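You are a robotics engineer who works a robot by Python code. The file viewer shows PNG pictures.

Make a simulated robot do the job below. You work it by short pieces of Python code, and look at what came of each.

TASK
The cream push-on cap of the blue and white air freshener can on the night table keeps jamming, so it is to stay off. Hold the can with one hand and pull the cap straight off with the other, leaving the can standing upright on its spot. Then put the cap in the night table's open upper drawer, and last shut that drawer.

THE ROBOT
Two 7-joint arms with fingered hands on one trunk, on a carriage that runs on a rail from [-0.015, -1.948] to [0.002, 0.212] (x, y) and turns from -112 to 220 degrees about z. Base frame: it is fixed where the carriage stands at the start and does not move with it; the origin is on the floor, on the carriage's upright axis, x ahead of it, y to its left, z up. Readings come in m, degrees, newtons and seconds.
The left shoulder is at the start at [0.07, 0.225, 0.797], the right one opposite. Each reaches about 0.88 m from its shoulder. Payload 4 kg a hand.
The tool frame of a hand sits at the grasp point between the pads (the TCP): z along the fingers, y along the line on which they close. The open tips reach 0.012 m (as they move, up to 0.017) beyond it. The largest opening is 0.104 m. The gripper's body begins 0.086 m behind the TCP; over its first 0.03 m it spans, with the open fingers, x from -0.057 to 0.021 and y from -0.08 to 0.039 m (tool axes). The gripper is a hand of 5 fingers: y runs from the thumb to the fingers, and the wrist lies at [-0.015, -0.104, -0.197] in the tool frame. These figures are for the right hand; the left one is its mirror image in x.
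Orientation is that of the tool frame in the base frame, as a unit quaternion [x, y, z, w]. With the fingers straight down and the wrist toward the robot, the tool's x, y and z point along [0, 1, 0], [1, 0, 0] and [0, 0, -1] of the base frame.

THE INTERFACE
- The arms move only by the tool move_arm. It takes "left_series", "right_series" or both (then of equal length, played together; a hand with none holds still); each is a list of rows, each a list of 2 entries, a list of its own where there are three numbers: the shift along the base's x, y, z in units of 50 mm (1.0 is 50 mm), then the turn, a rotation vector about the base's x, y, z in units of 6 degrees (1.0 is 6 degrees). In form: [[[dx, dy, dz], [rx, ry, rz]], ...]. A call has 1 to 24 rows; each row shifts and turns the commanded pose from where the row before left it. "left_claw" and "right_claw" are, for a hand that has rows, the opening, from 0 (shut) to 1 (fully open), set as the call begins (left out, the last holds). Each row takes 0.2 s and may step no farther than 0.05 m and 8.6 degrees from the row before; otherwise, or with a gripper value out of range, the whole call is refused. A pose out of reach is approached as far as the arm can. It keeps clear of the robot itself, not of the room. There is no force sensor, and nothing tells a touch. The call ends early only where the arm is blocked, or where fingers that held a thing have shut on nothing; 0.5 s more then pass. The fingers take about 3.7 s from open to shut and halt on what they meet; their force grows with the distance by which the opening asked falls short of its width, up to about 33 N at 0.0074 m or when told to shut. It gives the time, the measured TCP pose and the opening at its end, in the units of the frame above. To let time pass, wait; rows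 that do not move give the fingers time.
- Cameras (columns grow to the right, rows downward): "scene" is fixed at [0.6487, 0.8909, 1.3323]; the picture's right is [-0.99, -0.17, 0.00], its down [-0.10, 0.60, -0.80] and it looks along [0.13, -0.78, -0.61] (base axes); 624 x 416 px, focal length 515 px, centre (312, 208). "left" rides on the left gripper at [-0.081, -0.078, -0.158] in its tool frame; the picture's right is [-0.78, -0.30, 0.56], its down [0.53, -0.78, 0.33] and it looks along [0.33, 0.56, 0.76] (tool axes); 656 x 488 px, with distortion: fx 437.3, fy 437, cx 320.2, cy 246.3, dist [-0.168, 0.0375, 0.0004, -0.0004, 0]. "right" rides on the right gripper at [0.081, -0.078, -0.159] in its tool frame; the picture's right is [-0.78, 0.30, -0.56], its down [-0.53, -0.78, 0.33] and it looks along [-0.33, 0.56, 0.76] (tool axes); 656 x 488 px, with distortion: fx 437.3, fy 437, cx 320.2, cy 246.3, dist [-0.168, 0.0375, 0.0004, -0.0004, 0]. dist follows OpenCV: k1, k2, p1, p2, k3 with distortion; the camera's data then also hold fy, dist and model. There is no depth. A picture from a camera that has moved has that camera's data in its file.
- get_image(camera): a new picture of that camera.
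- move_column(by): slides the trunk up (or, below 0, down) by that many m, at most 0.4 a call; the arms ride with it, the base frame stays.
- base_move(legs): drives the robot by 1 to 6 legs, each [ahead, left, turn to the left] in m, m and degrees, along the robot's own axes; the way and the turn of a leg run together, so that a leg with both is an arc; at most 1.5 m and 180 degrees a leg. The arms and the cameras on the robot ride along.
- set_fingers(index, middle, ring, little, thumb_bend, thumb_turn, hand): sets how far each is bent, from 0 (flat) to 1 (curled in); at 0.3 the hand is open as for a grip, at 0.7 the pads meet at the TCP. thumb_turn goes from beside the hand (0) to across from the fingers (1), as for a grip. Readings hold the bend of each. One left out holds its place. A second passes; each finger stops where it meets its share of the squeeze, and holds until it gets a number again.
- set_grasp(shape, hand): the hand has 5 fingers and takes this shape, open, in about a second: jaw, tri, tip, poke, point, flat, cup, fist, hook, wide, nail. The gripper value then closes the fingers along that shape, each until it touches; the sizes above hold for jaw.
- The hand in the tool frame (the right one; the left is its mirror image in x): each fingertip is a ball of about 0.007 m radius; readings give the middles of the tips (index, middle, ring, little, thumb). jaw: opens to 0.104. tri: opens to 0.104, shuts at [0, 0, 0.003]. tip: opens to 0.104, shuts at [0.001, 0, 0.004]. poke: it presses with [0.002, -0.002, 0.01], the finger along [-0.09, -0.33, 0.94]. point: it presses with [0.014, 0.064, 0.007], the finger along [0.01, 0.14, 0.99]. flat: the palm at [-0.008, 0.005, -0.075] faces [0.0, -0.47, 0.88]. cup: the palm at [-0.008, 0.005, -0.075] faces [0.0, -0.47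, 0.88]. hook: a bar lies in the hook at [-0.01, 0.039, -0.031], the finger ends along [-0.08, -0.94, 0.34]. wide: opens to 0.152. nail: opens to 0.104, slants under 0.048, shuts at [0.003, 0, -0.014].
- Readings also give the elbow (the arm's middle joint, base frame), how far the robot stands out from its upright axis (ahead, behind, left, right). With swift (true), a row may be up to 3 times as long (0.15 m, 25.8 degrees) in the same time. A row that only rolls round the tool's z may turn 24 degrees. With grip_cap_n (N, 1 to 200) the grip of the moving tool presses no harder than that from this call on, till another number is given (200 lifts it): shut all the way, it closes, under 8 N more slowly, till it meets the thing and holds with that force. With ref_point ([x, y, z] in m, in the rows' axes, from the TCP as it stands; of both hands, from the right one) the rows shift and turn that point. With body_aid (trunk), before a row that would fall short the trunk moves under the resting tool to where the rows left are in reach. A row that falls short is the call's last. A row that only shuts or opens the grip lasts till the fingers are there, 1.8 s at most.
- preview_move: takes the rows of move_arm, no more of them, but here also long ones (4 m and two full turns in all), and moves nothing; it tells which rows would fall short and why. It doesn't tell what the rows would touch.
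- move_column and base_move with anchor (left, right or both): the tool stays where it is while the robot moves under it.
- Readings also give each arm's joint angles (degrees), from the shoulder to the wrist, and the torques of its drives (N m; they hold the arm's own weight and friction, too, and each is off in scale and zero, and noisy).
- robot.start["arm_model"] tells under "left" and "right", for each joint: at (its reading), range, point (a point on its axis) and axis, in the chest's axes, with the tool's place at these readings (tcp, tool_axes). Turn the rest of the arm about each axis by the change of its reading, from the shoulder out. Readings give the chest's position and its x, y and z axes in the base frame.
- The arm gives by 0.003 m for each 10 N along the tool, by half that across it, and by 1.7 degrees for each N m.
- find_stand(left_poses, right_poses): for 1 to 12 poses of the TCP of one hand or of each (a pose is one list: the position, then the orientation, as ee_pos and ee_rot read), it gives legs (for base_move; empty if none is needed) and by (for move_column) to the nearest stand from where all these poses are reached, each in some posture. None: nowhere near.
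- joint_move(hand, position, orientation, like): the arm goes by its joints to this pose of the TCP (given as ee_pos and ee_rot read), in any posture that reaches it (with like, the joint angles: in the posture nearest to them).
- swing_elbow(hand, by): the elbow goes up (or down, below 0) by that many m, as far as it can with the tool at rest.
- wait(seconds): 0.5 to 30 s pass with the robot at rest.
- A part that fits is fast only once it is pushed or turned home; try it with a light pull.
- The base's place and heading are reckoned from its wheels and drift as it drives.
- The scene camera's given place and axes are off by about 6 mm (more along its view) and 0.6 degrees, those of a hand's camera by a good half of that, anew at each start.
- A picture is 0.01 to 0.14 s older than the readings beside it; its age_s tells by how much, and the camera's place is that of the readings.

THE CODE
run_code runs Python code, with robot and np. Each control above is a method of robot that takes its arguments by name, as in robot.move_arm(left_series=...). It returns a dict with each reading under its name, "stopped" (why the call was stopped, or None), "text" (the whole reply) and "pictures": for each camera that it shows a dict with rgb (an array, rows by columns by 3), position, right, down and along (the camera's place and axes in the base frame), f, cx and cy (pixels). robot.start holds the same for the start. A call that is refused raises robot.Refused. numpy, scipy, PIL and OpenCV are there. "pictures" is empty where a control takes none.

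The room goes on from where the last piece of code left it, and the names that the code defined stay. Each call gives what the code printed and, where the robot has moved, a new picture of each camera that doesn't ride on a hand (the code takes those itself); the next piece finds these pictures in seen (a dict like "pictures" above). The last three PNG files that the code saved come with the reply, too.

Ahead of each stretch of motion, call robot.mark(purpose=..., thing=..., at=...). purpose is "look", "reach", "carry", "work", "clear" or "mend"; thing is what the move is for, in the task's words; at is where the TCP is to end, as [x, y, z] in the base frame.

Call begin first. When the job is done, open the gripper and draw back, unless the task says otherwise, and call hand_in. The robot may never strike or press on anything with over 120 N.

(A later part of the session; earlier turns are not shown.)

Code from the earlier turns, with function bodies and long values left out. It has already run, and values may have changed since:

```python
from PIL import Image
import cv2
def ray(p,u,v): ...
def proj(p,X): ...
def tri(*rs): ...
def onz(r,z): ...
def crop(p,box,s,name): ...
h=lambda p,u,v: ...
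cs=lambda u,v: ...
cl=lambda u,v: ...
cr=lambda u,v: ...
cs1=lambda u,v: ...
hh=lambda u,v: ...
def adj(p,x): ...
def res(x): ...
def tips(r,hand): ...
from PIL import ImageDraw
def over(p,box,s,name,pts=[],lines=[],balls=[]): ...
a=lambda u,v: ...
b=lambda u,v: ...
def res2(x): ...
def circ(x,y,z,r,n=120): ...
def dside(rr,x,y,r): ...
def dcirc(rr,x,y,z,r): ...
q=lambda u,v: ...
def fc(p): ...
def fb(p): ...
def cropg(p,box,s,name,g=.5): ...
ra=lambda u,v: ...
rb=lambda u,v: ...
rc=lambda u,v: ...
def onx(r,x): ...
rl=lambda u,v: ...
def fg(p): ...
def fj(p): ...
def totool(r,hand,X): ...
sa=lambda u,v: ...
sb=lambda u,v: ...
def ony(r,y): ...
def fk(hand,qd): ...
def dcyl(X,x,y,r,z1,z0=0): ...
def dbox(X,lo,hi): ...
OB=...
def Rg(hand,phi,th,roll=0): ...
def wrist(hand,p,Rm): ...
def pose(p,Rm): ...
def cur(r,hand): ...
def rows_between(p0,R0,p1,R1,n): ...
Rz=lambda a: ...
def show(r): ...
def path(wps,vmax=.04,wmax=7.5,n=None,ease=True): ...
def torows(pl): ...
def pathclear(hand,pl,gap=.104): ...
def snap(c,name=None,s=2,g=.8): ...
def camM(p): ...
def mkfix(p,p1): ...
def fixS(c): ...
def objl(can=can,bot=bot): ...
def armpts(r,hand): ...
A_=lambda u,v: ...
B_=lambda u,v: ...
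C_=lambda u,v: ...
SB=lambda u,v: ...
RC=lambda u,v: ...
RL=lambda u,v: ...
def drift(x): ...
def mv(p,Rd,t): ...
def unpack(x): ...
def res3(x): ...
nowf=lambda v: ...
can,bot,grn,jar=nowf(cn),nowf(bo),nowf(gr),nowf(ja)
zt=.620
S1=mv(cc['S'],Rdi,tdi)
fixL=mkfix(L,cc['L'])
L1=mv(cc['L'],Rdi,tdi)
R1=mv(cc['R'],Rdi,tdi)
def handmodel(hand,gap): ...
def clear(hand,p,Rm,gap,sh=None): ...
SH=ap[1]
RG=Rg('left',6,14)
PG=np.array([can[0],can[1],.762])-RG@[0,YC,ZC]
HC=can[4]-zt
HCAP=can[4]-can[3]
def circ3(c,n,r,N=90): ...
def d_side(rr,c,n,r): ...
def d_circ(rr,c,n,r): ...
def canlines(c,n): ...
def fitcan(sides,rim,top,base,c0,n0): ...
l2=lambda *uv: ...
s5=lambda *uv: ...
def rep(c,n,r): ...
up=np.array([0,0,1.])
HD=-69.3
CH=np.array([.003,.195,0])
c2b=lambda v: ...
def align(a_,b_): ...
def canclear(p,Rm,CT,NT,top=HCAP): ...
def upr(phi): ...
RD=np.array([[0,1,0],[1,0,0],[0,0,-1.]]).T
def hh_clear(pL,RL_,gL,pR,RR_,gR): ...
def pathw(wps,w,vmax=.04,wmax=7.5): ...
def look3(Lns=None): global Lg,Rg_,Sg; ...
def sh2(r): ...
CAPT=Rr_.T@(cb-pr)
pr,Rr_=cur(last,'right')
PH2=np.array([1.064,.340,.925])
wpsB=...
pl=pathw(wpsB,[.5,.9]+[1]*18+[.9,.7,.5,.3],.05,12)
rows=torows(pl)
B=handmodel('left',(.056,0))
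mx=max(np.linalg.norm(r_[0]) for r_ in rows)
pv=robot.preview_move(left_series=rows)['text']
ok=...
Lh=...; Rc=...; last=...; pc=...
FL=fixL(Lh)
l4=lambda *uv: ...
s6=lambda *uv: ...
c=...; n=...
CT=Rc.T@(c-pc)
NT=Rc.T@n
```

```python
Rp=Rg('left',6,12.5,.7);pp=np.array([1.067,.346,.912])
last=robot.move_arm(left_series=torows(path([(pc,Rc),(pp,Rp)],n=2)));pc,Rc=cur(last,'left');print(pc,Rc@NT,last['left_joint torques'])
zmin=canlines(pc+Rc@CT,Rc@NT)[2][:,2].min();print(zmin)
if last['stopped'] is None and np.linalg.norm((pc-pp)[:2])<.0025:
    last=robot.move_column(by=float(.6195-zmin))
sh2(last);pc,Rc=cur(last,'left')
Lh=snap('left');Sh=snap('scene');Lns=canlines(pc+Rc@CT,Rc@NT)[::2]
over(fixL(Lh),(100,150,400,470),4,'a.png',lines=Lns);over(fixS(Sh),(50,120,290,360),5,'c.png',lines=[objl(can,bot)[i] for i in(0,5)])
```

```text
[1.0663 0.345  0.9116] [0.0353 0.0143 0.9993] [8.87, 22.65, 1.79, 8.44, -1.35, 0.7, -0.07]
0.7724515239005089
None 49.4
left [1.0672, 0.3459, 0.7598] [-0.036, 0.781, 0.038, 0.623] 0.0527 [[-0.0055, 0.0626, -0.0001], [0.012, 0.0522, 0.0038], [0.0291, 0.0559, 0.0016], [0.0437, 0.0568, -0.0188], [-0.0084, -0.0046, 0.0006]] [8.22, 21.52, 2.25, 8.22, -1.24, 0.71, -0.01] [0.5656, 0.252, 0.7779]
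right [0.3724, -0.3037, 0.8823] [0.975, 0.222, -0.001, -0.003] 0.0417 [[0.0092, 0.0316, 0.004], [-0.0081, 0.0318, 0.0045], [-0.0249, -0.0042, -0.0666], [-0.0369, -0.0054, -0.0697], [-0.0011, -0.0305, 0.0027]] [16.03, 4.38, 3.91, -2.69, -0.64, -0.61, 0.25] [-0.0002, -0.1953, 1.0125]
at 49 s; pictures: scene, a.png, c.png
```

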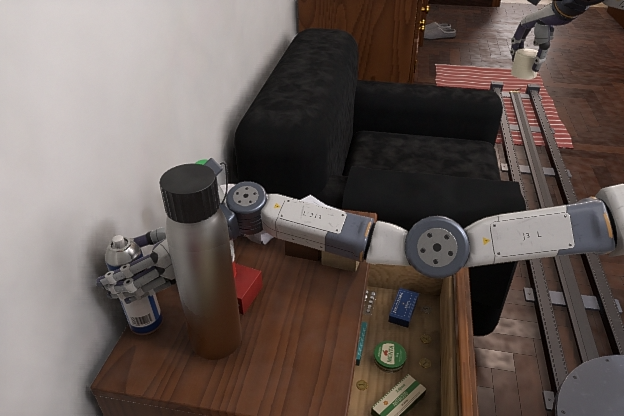

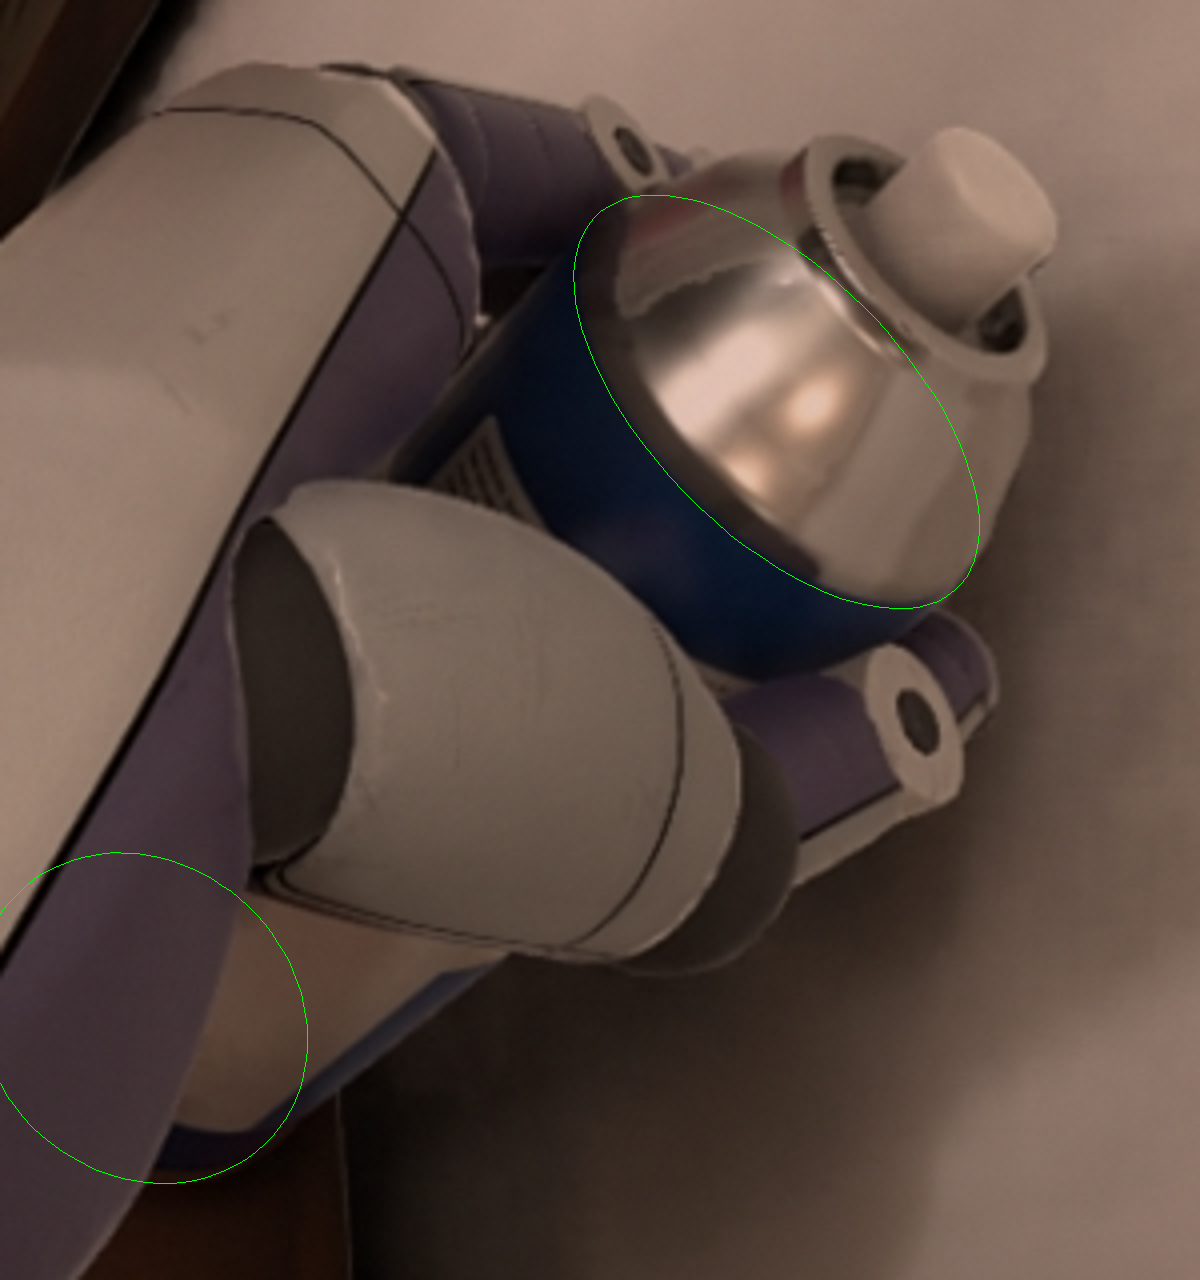

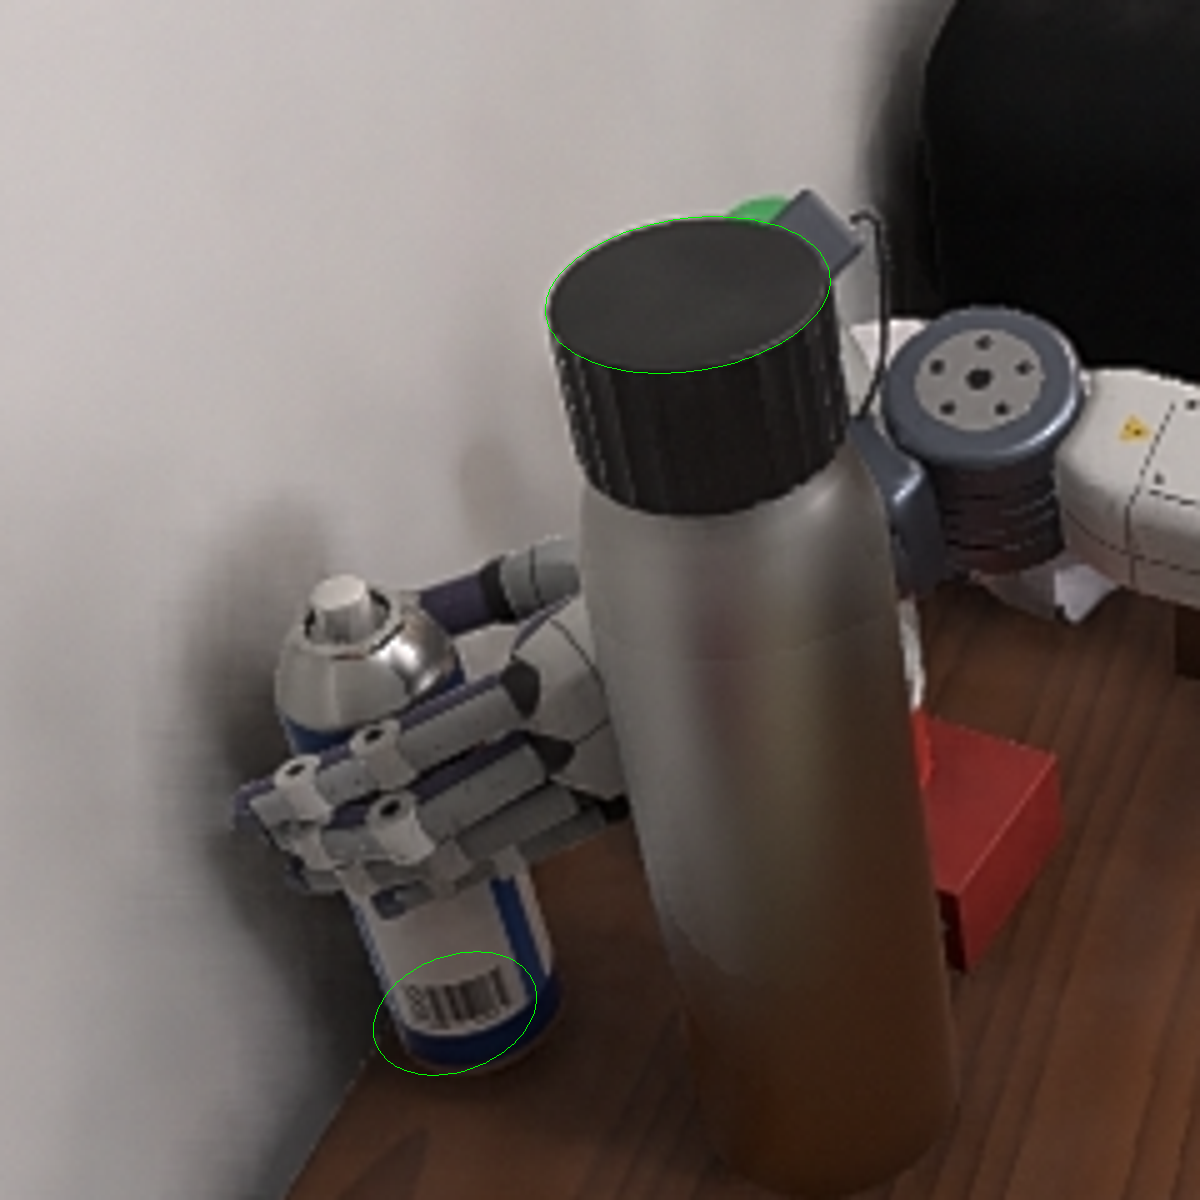

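```python
robot.mark(purpose='clear',thing='air freshener can',at=[0.80,0.21,0.92])
last=robot.set_fingers(hand='left',index=0.13,middle=0.28,ring=0.27,little=0.22,thumb_bend=0.58);sh2(last)
Lh=snap('left');Sh=snap('scene');Lns=canlines(np.array([1.042,.362,.781]),up)[::2]
over(fixL(Lh),(100,150,400,470),4,'a.png',lines=Lns);over(fixS(Sh),(50,120,290,360),5,'c.png',lines=Lns)
```

```text
None 51.4
left [1.0661, 0.3447, 0.7587] [-0.037, 0.781, 0.038, 0.622] 0.0926 [[-0.0089, 0.0831, -0.0114], [0.0112, 0.0622, 0.0029], [0.0281, 0.0639, -0.0019], [0.045, 0.0631, -0.0233], [-0.0038, -0.0257, 0.0037]] [8.46, 20.21, 2.07, 7.36, -0.87, 0.43, -0.11] [0.5656, 0.252, 0.7779]
right [0.372, -0.3034, 0.882] [0.975, 0.221, -0.001, -0.003] 0.0417 [[0.0092, 0.0316, 0.004], [-0.0081, 0.0318, 0.0045], [-0.0249, -0.0042, -0.0666], [-0.0369, -0.0054, -0.0697], [0.0021, -0.0309, 0.0035]] [16.45, 4.17, 4.05, -2.9, -0.55, -0.53, 0.19] [-0.0006, -0.1956, 1.0109]
at 51 s; pictures: scene, a.png, c.png
```

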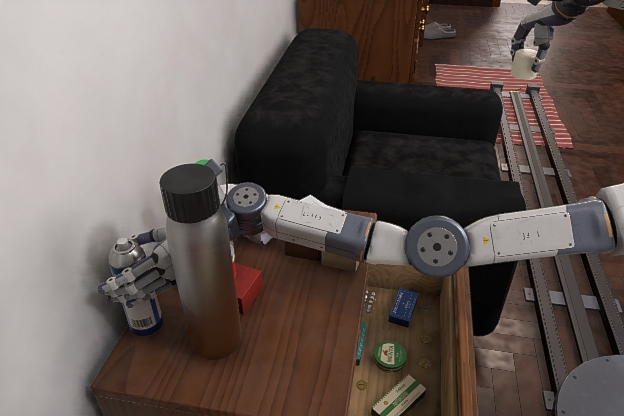

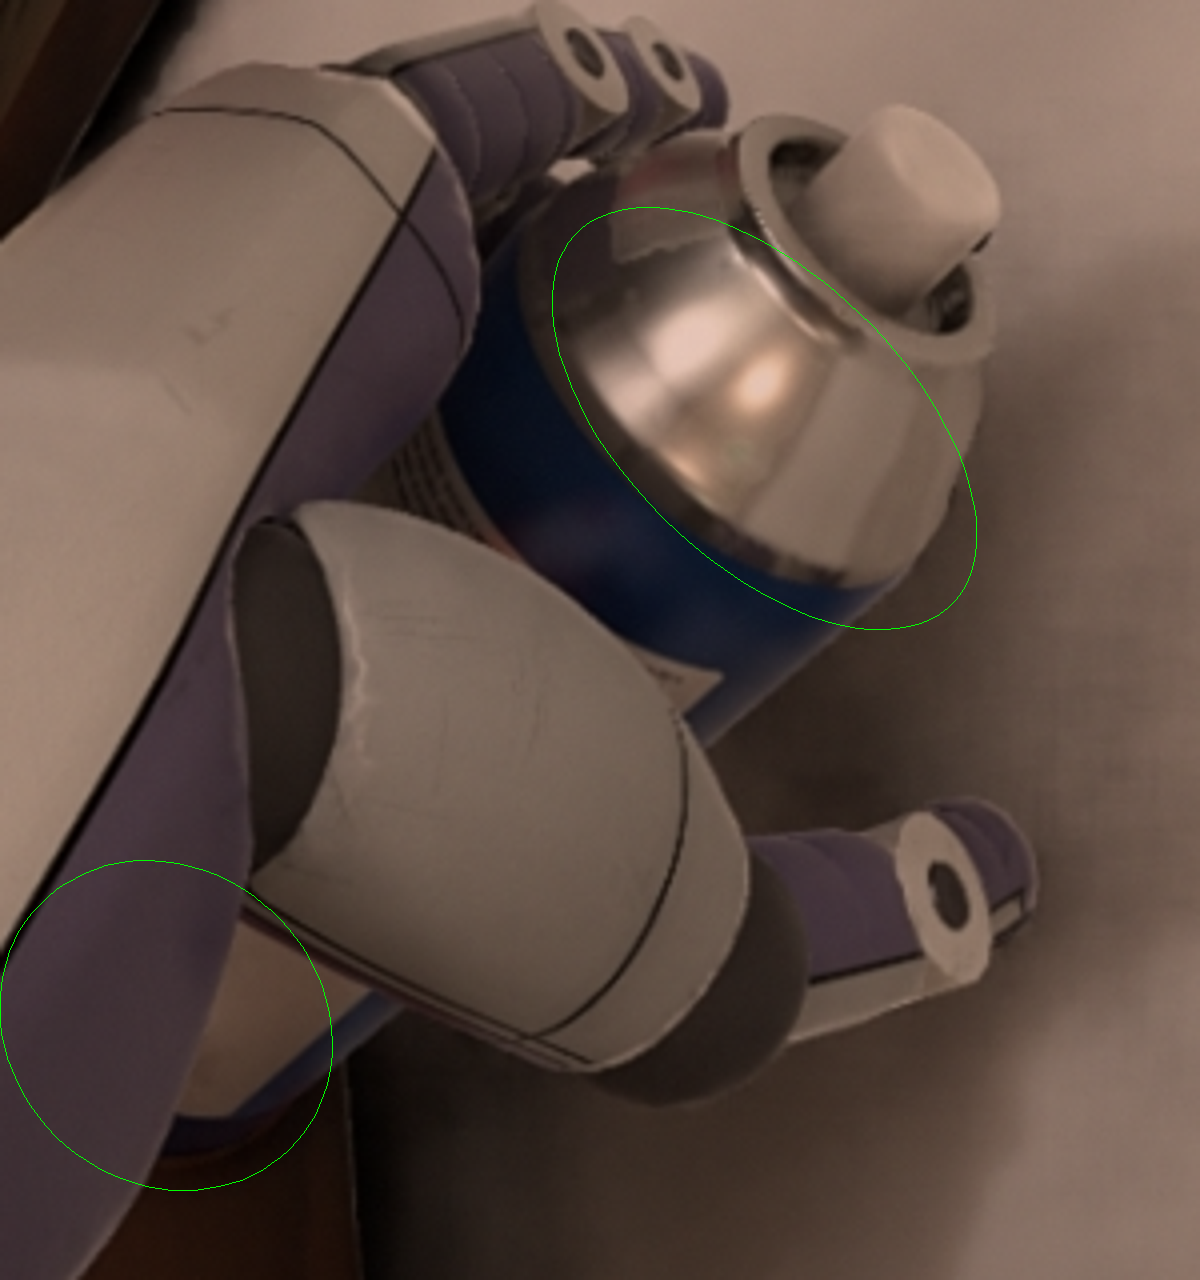

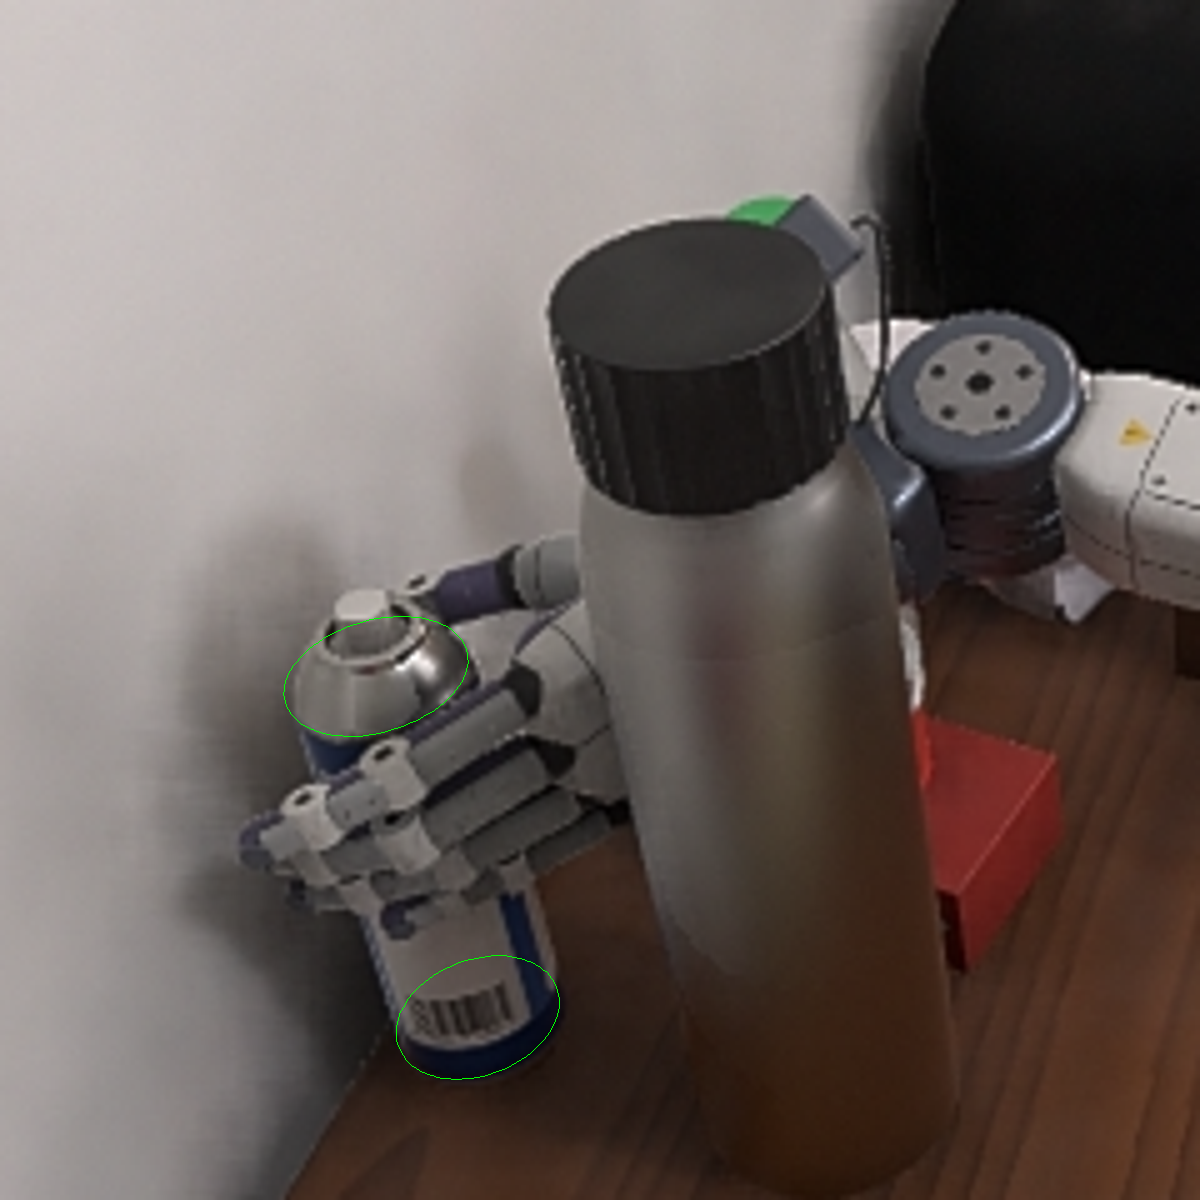

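```python
FL=fixL(Lh)
c,n=fitcan(l4((500,240),(720,735),(870,607),(390,1020),(310,1083))+s5((305,750),(362,925),(398,1030),(535,900),(557,980)),l4((520,290),(600,440),(730,560),(860,590))+s5((335,742)),[],l4((200,1160),(250,1140))+s5((460,1082),(520,1068)),[1.04,.366,.78],np.array([.001,.001,1]))
rep(c,n,last)
if n[2]>np.cos(np.radians(2.5)):
    last=robot.move_column(by=0.125);sh2(last)
    Sh=snap('scene');over(fixS(Sh),(50,120,290,360),5,'c.png',lines=[objl(can,bot)[i] for i in(0,1,5)])
```

```text
rms 0.0005141925771214006
[1.0377 0.3655 0.7819] [-0.0043  0.002   1.    ] 0.2751904843973945
max x 1.0641756742362456 min z 0.6200586046193174 foot [1.0384 0.3652 0.6202]
tool [-0.0165  0.024  -0.0305] [-0.9737  0.0158 -0.2271]
tip along -0.0108 gap 0.0270 [-0.0029  0.0593  0.0166]
tip along -0.0340 gap 0.0121 [-0.0054  0.0388  0.0257]
tip along -0.0493 gap 0.0097 [-0.0034  0.0407  0.0174]
tip along -0.0609 gap 0.0060 [ 0.0022  0.0401 -0.0066]
tip along -0.0209 gap 0.0233 [-0.0077 -0.0493  0.0295]
None 53.4
left [1.0667, 0.346, 0.8829] [-0.036, 0.782, 0.038, 0.621] 0.0926 [[-0.0089, 0.0831, -0.0114], [0.0112, 0.0622, 0.0029], [0.0281, 0.0639, -0.0019], [0.045, 0.0631, -0.0233], [-0.0038, -0.0257, 0.0037]] [8.91, 20.81, 1.98, 7.86, -0.9, 0.36, -0.11] [0.5644, 0.253, 0.9006]
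right [0.3719, -0.304, 1.006] [0.975, 0.222, -0.001, -0.003] 0.0411 [[0.0092, 0.0316, 0.004], [-0.0081, 0.0318, 0.0045], [-0.0249, -0.0042, -0.0666], [-0.0369, -0.0054, -0.0697], [0.0001, -0.0309, 0.003]] [17.13, 3.81, 3.86, -3.14, -0.51, -0.45, 0.13] [0.0027, -0.1963, 1.1377]
at 53 s; pictures: scene, c.png
```

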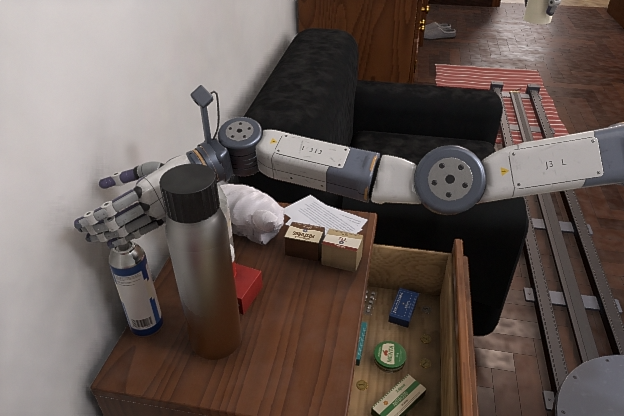

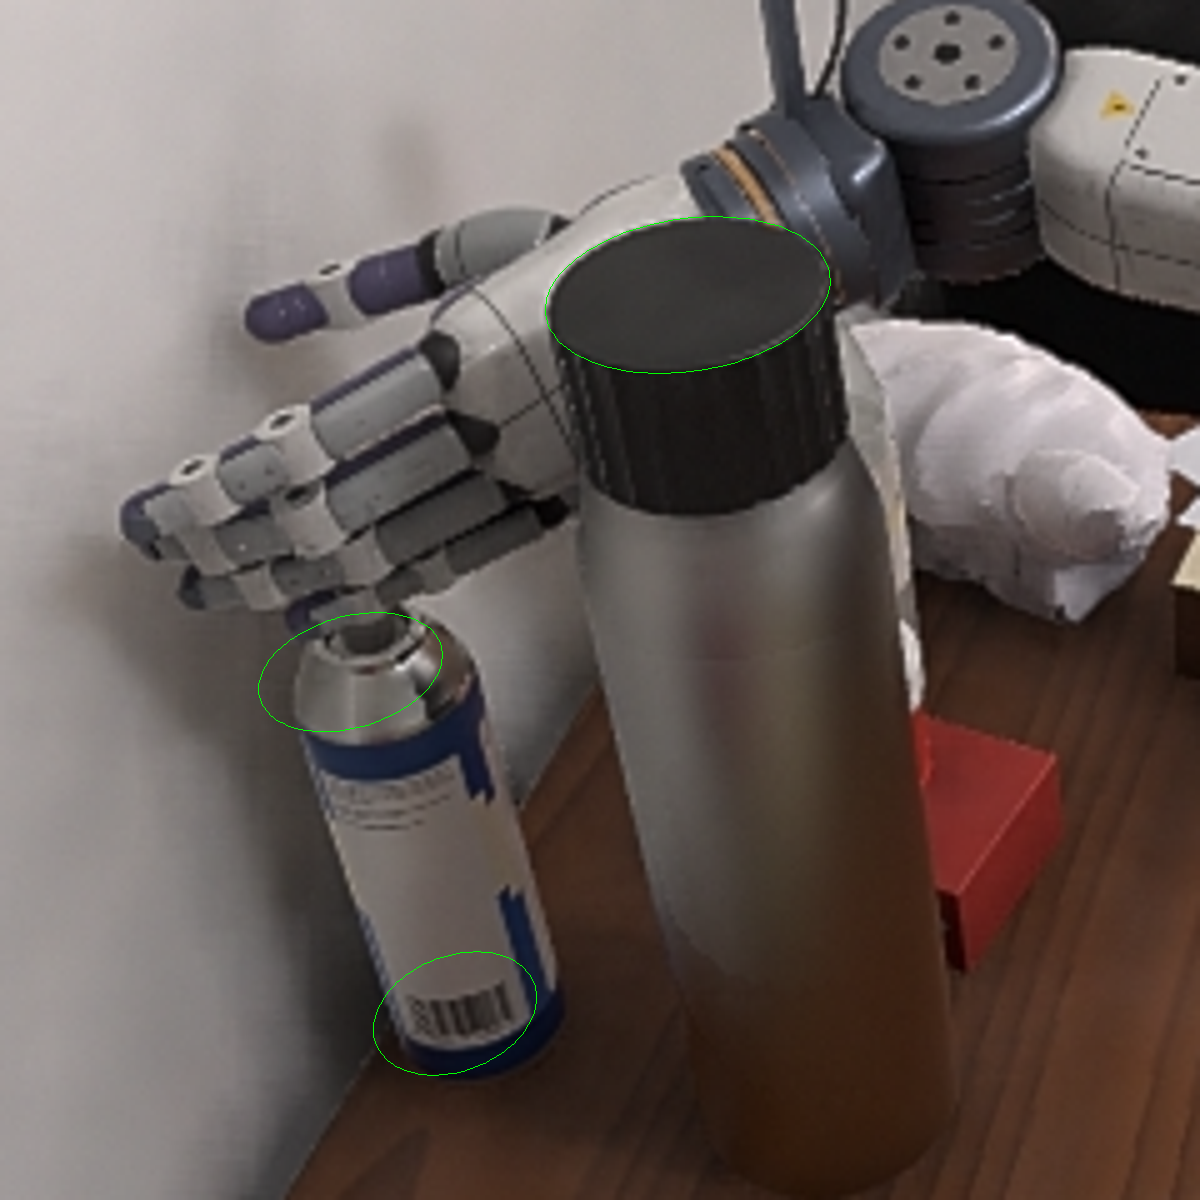

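```python
def ortho(p,z,xr=(.44,.78),yr=(-.03,.5),res=.0005):
    xs=np.arange(xr[1],xr[0],-res);ys=np.arange(yr[1],yr[0],-res)
    G=np.stack(np.meshgrid(xs,ys,indexing='ij'),-1).reshape(-1,2)
    uv=proj(p,np.c_[G,np.full(len(G),z)]).reshape(len(xs),len(ys),2).astype(np.float32)
    im=Image.fromarray(cv2.remap((255*(p['rgb']/255.)**.7).astype(np.uint8),uv[...,0],uv[...,1],cv2.INTER_CUBIC));d=ImageDraw.Draw(im)
    for x in np.arange(.45,.78,.05):v=(xr[1]-x)/res;d.line([0,v,im.width,v],fill=(255,255,255),width=1);d.text((2,v),'%.2f'%x)
    for y in np.arange(0,.5,.05):u=(yr[1]-y)/res;d.line([u,0,u,im.height],fill=(255,255,255),width=1);d.text((u+2,2),'%.2f'%y)
    return im
ims=[ortho(p_,.44) for p_ in(S1,L1,R1)]
for i_,n_ in zip(ims,'abc'):i_.save(n_+'.png')
for z in(.35,.45):print([onz(ray(L1,*hh(*uv)),z) for uv in[(590,470),(790,960)]])
print('panel',tri(ray(S1,*cs(962,297)),ray(R1,*cr(240,1412))),tri(ray(S1,*cs(925,294)),ray(R1,*cr(266,1363))),'handle',tri(ray(S1,*cs(987,385)),ray(R1,*cr(143,1435))),tri(ray(S1,*cs(893,377)),ray(R1,*cr(183,1278))))
la=lambda u,v:ray(L1,400+u/5-.5,220+v/5-.5)
print('left end',onz(la(275,708),.59),onz(la(295,762),.59),onz(la(428,802),.557),onz(la(398,612),.566))
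print('tab fl',onz(ray(L1,290+708/8-.5,190+462/8-.5),.62),'fr',onz(ray(R1,*cr(665,835)),.62))
```

```text
[array([0.9971, 0.7462, 0.35  ]), array([0.4133, 0.7221, 0.35  ])]
[array([0.9155, 0.6957, 0.45  ]), array([0.4077, 0.6748, 0.45  ])]
panel (array([ 0.4791, -0.0032,  0.5915]), [0.0016, 0.0016]) (array([ 0.4939, -0.0032,  0.5907]), [0.0007, 0.0007]) handle (array([0.463 , 0.0146, 0.5579]), [0.0011, 0.0011]) (array([0.5046, 0.0264, 0.5664]), [0.0007, 0.0007])
left end [0.4967 0.4785 0.59  ] [0.483  0.4799 0.59  ] [0.466  0.4617 0.557 ] [0.5091 0.4451 0.566 ]
tab fl [0.6729 0.4964 0.62  ] fr [ 0.6703 -0.025   0.62  ]
at 53 s; pictures: a.png, b.png, c.png
```

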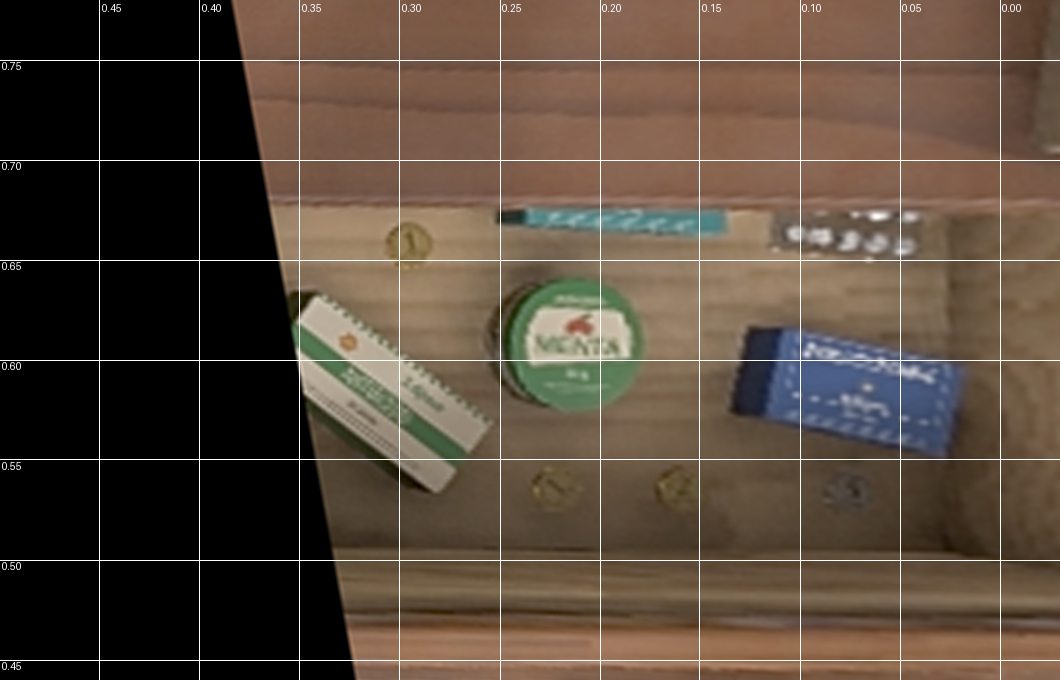

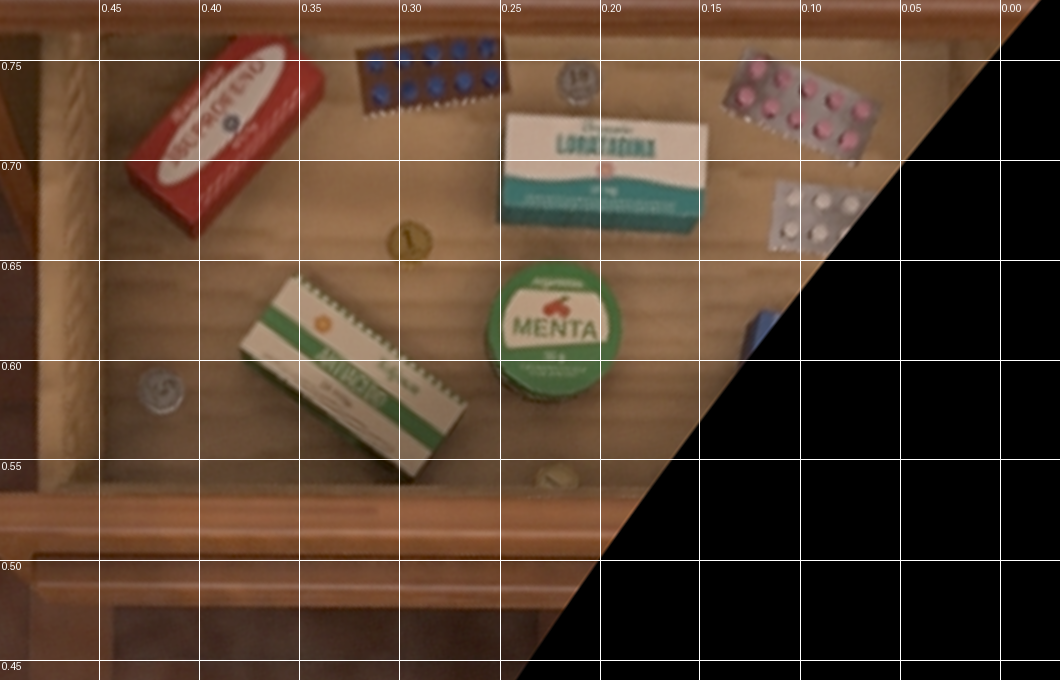

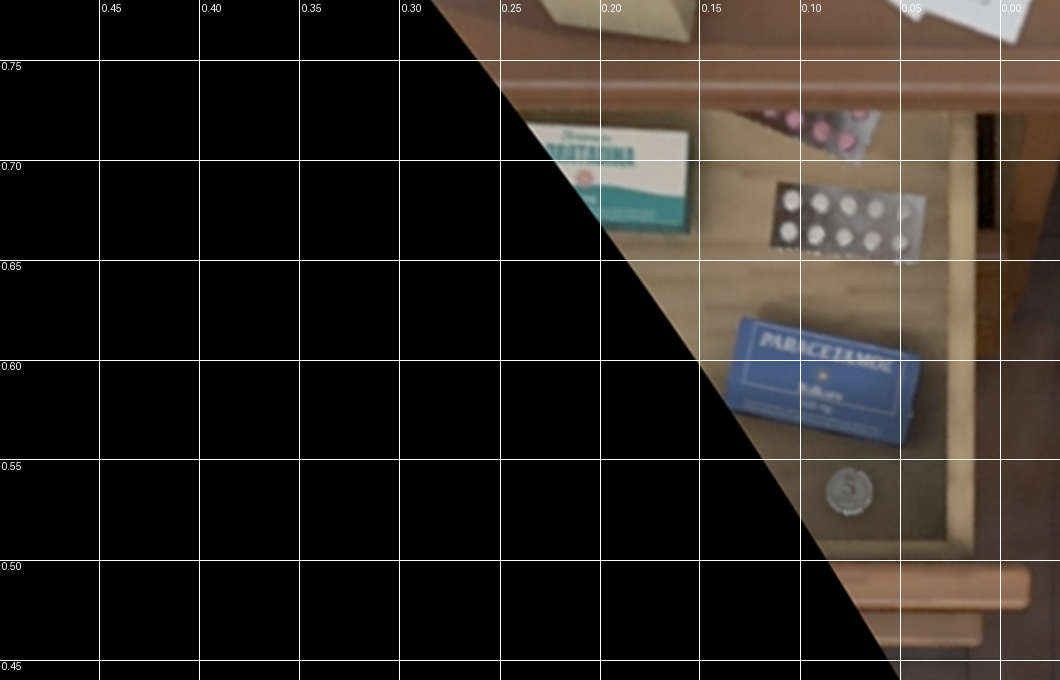

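```python
OB['front']=lambda X:np.minimum(dbox(X,[.478,-.005,.42],[.497,.48,.591]),dbox(X,[.49,.015,.42],[.508,.458,.567]))
OB['handle']=lambda X:dbox(X,[.461,.014,.535],[.48,.462,.559])
OB['sides']=lambda X:np.minimum(dbox(X,[.49,.014,.42],[.7,.027,.567]),dbox(X,[.49,.445,.42],[.7,.458,.567]))
OB['table']=lambda X:dbox(X,[.670,-.025,0],[1.073,.497,zt])
OB['can']=lambda X:np.minimum(dcyl(X,1.038,.365,.028,.79),dcyl(X,1.038,.365,.016,.816))
for xy in[(.545,.36),(.547,.365),(.553,.178)]:
  for yaw in(70,80,90,100):
    Rm=Rz(yaw)@RD;p=np.r_[xy,.4715];print(xy,yaw,{k:v for k,v in clear('right',p,Rm,.066).items() if v[0]<.06})
pc,Rc=cur(last,'left')
wps=[(pc,Rc),(np.array([1.058,.315,.905]),Rg('left',7,13)),(np.array([1.025,.262,.925]),Rg('left',8,14)),(np.array([.93,.18,.955]),Rg('left',0,14)),(np.array([.75,.10,.98]),Rg('left',-28,14))]
pl=pathw(wps,[.4,.6,.8]+[1]*7+[.8,.4]);print(pathclear('left',pl,(.062,-.018)));print(max(np.linalg.norm(r_[0]) for r_ in torows(pl)),max(np.linalg.norm(r_[1]) for r_ in torows(pl))*6)
print([round(float(OB['steel']((p_+R_@[-.009,.083,-.011])[None])[0]-.008),3) for p_,R_ in pl])
print(robot.preview_move(left_series=torows(pl))['text'])
# preview of the right hand as if the base were turned already
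pr,Rr_=cur(last,'right')
for hd in(0,8):
 for dz in(0,.06):
  for yaw in(85,):
    Rq=Rz(HD-hd);T=lambda X:CH+Rq@(np.array(X)-CH)+up*dz
    Rm=Rq@Rz(yaw)@RD
    plR=path([(pr,Rr_),(T([.56,.35,.68]),Rm),(T([.546,.362,.47]),Rm)],vmax=.05,wmax=8)
    print(hd,dz,yaw,robot.preview_move(right_series=torows(plR))['text'].split('\n')[0])
```

```text
(0.545, 0.36) 70 {'table': (0.0589, 0), 'front': (0.0094, 1), 'handle': (0.0376, 1), 'sides': (0.0253, 0)}
(0.545, 0.36) 80 {'front': (0.0142, 2), 'handle': (0.0428, 1), 'sides': (0.0209, 0)}
(0.545, 0.36) 90 {'front': (0.0153, 2), 'handle': (0.0435, 2), 'sides': (0.0182, 0)}
(0.545, 0.36) 100 {'table': (0.0492, 3), 'front': (0.0116, 2), 'handle': (0.0396, 2), 'sides': (0.0171, 0)}
(0.547, 0.365) 70 {'table': (0.0569, 0), 'front': (0.0114, 1), 'handle': (0.0396, 1), 'sides': (0.0203, 0)}
(0.547, 0.365) 80 {'front': (0.0161, 2), 'handle': (0.0448, 1), 'sides': (0.0159, 0)}
(0.547, 0.365) 90 {'front': (0.0173, 2), 'handle': (0.0455, 2), 'sides': (0.0132, 0)}
(0.547, 0.365) 100 {'table': (0.0475, 3), 'front': (0.0136, 2), 'handle': (0.0416, 2), 'sides': (0.0121, 0)}
(0.553, 0.178) 70 {'table': (0.0509, 0), 'front': (0.0174, 1), 'handle': (0.0456, 1)}
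(0.553, 0.178) 80 {'table': (0.0544, 0), 'front': (0.0218, 2), 'handle': (0.0508, 1)}
(0.553, 0.178) 90 {'table': (0.057, 3), 'front': (0.0233, 2), 'handle': (0.0515, 2)}
(0.553, 0.178) 100 {'table': (0.0428, 3), 'boxes': (0.0455, 3), 'front': (0.0196, 2), 'handle': (0.0476, 2)}
{'steel': (0.0104, 2), 'jar': (0.1322, 2), 'green': (0.0691, 3), 'wall': (0.0087, 1), 'bunny': (0.1286, 3), 'table': (0.2183, 0), 'boxes': (0.1822, 3), 'front': (0.3648, 3), 'handle': (0.3981, 3), 'sides': (0.3657, 3), 'can': (0.0298, 0)}
0.8681340866844118 6.234812238751128
[0.101, 0.094, 0.084, 0.069, 0.054, 0.05, 0.059, 0.077, 0.101, 0.129, 0.158, 0.181, 0.194]
every row is in reach
left fingertips at the last pose, as now bent (base frame): [[0.78, 0.176, 0.993], [0.779, 0.154, 0.97], [0.773, 0.16, 0.954], [0.75, 0.171, 0.943], [0.741, 0.076, 0.985]]
0 0 85 right hand would fall short: row 9, 10, 11 (row 9: joint 7 at its end (1 is at the shoulder); short by 0.023 m and 5.0 degrees; another posture of the arm reaches the last pose; with body_aid the robot looks for a place from which the rows are in reach)
0 0.06 85 right hand would fall short: row 9, 10, 11 (row 9: joint 7 at its end (1 is at the shoulder); short by 0.021 m and 5.0 degrees; another posture of the arm reaches the last pose; with body_aid the robot looks for a place from which the rows are in reach)
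8 0 85 right hand would fall short: row 9, 10 (row 9: joint 7 at its end (1 is at the shoulder); short by 0.036 m and 7.0 degrees; another posture of the arm reaches the last pose; with body_aid the robot looks for a place from which the rows are in reach)
8 0.06 85 right hand would fall short: row 9, 10 (row 9: joint 7 at its end (1 is at the shoulder); short by 0.034 m and 7.0 degrees; another posture of the arm reaches the last pose; with body_aid the robot looks for a place from which the rows are in reach)
at 53 s; pictures: scene
```

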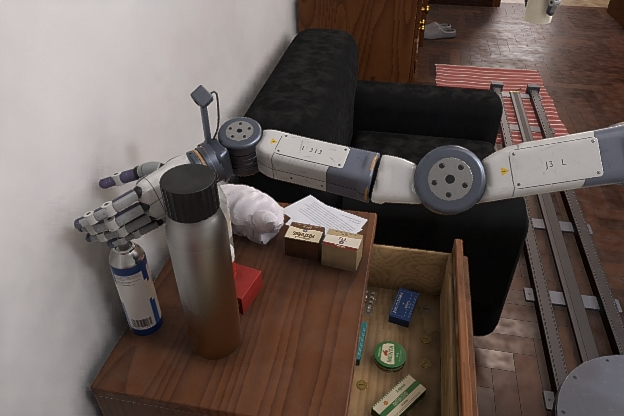

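```python
robot.mark(purpose='clear',thing='air freshener can',at=[.75,.10,.98])
last=robot.move_arm(left_series=torows(pl));show(last)
pr,Rr_=cur(last,'right')
for cy,hd,dz,xy,yaw in[(.195,0,0,(.547,.362),75),(.195,-5,.12,(.547,.362),75),(.195,0,.2,(.547,.362),78),(.10,10,.1,(.547,.362),78),(.05,20,.1,(.547,.362),78),(.195,0,0,(.56,.178),60),(.195,-10,0,(.56,.178),60),(.05,0,0,(.555,.178),70),(0,0,0,(.555,.178),70)]:
    Rq=Rz(HD-hd);T=lambda X:CH+Rq@(np.array(X)-[.002,cy,0])+up*dz
    Rm=Rq@Rz(yaw)@RD
    plR=path([(pr,Rr_),(T([xy[0]+.01,xy[1],.68]),Rm),(T([*xy,.47]),Rm)],vmax=.05,wmax=8)
    print(cy,hd,dz,xy,yaw,len(plR)-1,robot.preview_move(right_series=torows(plR))['text'].split('\n')[0][:170])
```

```text
stopped None
time 56.2
left_ee_pos [0.7493, 0.1006, 0.9816]
left_ee_rot [0.187, 0.763, -0.148, 0.6]
left_finger_gap 0.0926
left_joint angles [-1.6, 45.7, 41.5, 130.7, -16.7, -98.9, 119.2]
left_elbow [0.477, 0.2892, 0.7632]
right_ee_pos [0.3715, -0.3041, 1.0068]
right_ee_rot [0.975, 0.222, -0.001, -0.003]
right_finger_gap 0.0411
right_joint angles [116.1, -11.2, -88.9, 55.0, -99.0, 84.0, -117.5]
right_elbow [0.0005, -0.1995, 1.1385]
robot x, y, heading [0.0028, 0.1945, -69.3]
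chest position [0.001, 0.1955, 0.9903]
0.195 0 0 (0.547, 0.362) 75 14 right hand would fall short: row 9, 10, 13, 14 (row 9: joint 7 at its end (1 is at the shoulder); short by 0.036 m and 7.0 degrees; another posture of the arm reaches the
0.195 -5 0.12 (0.547, 0.362) 75 15 right hand would fall short: row 9, 10 (row 9: joint 7 at its end (1 is at the shoulder); short by 0.017 m and 4.0 degrees; another posture of the arm reaches the last po
0.195 0 0.2 (0.547, 0.362) 78 15 right hand would fall short: row 9, 10 (row 9: joint 7 at its end (1 is at the shoulder); short by 0.017 m and 6.0 degrees; another posture of the arm reaches the last po
0.1 10 0.1 (0.547, 0.362) 78 14 right hand would fall short: row 9 (row 9: joint 7 at its end (1 is at the shoulder); short by 0.035 m and 7.0 degrees; another posture of the arm reaches the last pose; 
0.05 20 0.1 (0.547, 0.362) 78 12 right hand would fall short: row 7, 8 (row 7: joint 7 at its end (1 is at the shoulder); short by 0.005 m and 1.0 degrees; another posture of the arm reaches the last pos
0.195 0 0 (0.56, 0.178) 60 13 every row is in reach
0.195 -10 0 (0.56, 0.178) 60 14 right hand would fall short: row 9, 13, 14 (row 9: joint 7 at its end (1 is at the shoulder); short by 0.029 m and 5.0 degrees; another posture of the arm reaches the las
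0.05 0 0 (0.555, 0.178) 70 14 right hand would fall short: row 9, 11, 12, 13, 14 (row 9: joint 7 at its end (1 is at the shoulder); short by 0.025 m and 5.0 degrees; another posture of the arm reaches
0 0 0 (0.555, 0.178) 70 14 right hand would fall short: row 9, 10, 12, 13, 14 (row 9: joint 7 at its end (1 is at the shoulder); short by 0.025 m and 5.0 degrees; another posture of the arm reaches
at 56 s; pictures: scene
```

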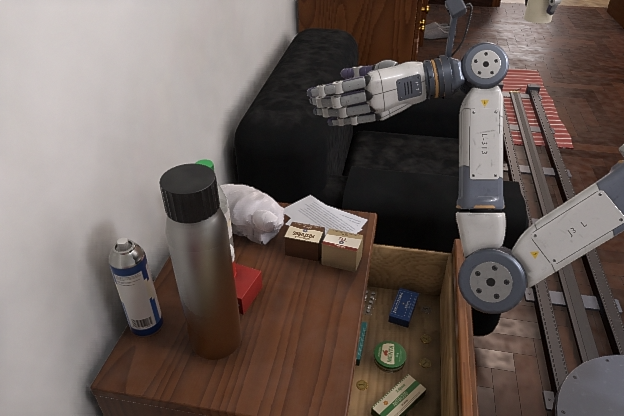

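```python
for hd in(-5,0,5):
  for yaw in(50,58):
    xy=(.566,.17);Rq=Rz(HD-hd);T=lambda X:CH+Rq@(np.array(X)-CH)
    Rm=Rq@Rz(yaw)@RD
    plR=path([(pr,Rr_),(T([xy[0]+.005,xy[1],.66]),Rm),(T([*xy,.47]),Rm)],vmax=.04,wmax=8)
    print(hd,yaw,len(plR)-1,robot.preview_move(right_series=torows(plR))['text'].split('\n')[0][:170],{k:v for k,v in clear('right',np.r_[xy,.4715],Rz(yaw)@RD,.066).items() if v[0]<.05})
```

```text
-5 50 16 every row is in reach {'table': (0.0361, 0), 'front': (0.0123, 3), 'handle': (0.0433, 3)}
-5 58 16 right hand would fall short: row 11, 15 (row 11: joint 7 at its end (1 is at the shoulder); short by 0.014 m and 1.0 degrees; another posture of the arm reaches the last  {'table': (0.036, 0), 'front': (0.0196, 3), 'handle': (0.0495, 3)}
0 50 16 every row is in reach {'table': (0.0361, 0), 'front': (0.0123, 3), 'handle': (0.0433, 3)}
0 58 16 every row is in reach {'table': (0.036, 0), 'front': (0.0196, 3), 'handle': (0.0495, 3)}
5 50 17 every row is in reach {'table': (0.0361, 0), 'front': (0.0123, 3), 'handle': (0.0433, 3)}
5 58 17 every row is in reach {'table': (0.036, 0), 'front': (0.0196, 3), 'handle': (0.0495, 3)}
at 56 s; pictures: scene
```

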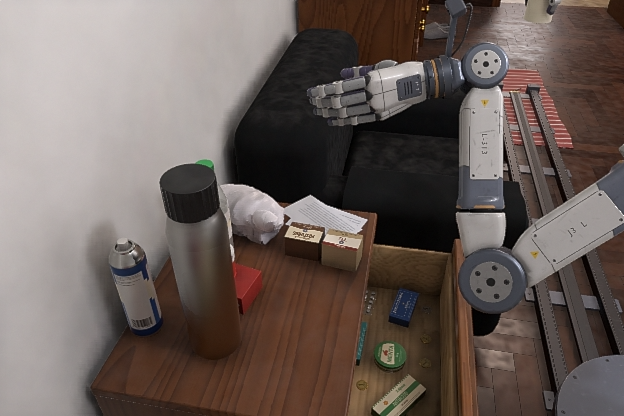

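```python
robot.mark(purpose='carry',thing='cream cap',at=[.568,.17,.473])
last=robot.base_move(legs=[[0,0,69.3]]);show(last)
pr,Rr_=cur(last,'right');RP=Rz(53)@RD
plR=path([(pr,Rr_),(np.array([.570,.17,.66]),RP)],vmax=.048,wmax=8)
pv=robot.preview_move(right_series=torows(plR)+torows(path([plR[-1],(np.array([.568,.17,.47]),RP)])))['text'];print(pv,pathclear('right',plR,.06))
if last['stopped'] is None and pv.startswith('every'):
    last=robot.move_arm(right_series=torows(plR));show(last)
    Ri=snap('right','a.png',2,.6);Si=snap('scene');sti=last;pr,Rr_=cur(last,'right')
    over(fixS(Si),(330,120,560,400),4,'c.png',lines=canlines(pr+Rr_@CAPT,up)[:2],pts=tips(last,'right'))
```

```text
stopped None
time 59.7
left_ee_pos [0.3581, 0.8606, 0.9811]
left_ee_rot [-0.277, 0.736, 0.218, 0.578]
left_finger_gap 0.0926
left_joint angles [-1.6, 45.7, 41.5, 130.6, -16.5, -98.7, 119.2]
left_elbow [0.0802, 0.6748, 0.7641]
right_ee_pos [0.5999, 0.3638, 1.0074]
right_ee_rot [0.679, 0.735, 0.001, -0.003]
right_finger_gap 0.0411
right_joint angles [116.1, -10.9, -88.9, 55.4, -99.2, 83.7, -117.2]
right_elbow [0.3679, 0.0525, 1.1365]
robot x, y, heading [-0.0005, 0.1989, -0.0]
chest position [0.0012, 0.1953, 0.9903]
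every row is in reach
right fingertips at the last pose, as now bent (base frame): [[0.581, 0.201, 0.466], [0.595, 0.19, 0.466], [0.586, 0.151, 0.536], [0.595, 0.143, 0.54], [0.55, 0.145, 0.467]] {'steel': (0.216, 0), 'jar': (0.27, 0), 'green': (0.2986, 0), 'wall': (0.4235, 0), 'bunny': (0.1974, 0), 'table': (0.0597, 0), 'boxes': (0.0538, 0), 'front': (0.0741, 1), 'handle': (0.11, 1), 'sides': (0.1356, 1), 'can': (0.3786, 0)}
stopped None
time 62.2
left_ee_pos [0.3578, 0.861, 0.981]
left_ee_rot [-0.277, 0.736, 0.218, 0.578]
left_finger_gap 0.0926
left_joint angles [-1.6, 45.7, 41.5, 130.6, -16.5, -98.7, 119.2]
left_elbow [0.0802, 0.6748, 0.7641]
right_ee_pos [0.5705, 0.1715, 0.6596]
right_ee_rot [0.318, 0.948, 0.002, -0.002]
right_finger_gap 0.0411
right_joint angles [83.9, 31.2, -104.5, 93.9, -107.8, 36.8, -162.0]
right_elbow [0.3724, -0.1952, 0.9563]
robot x, y, heading [-0.0005, 0.1989, -0.0]
chest position [0.0011, 0.1956, 0.9903]
at 62 s; pictures: scene, a.png, c.png
```

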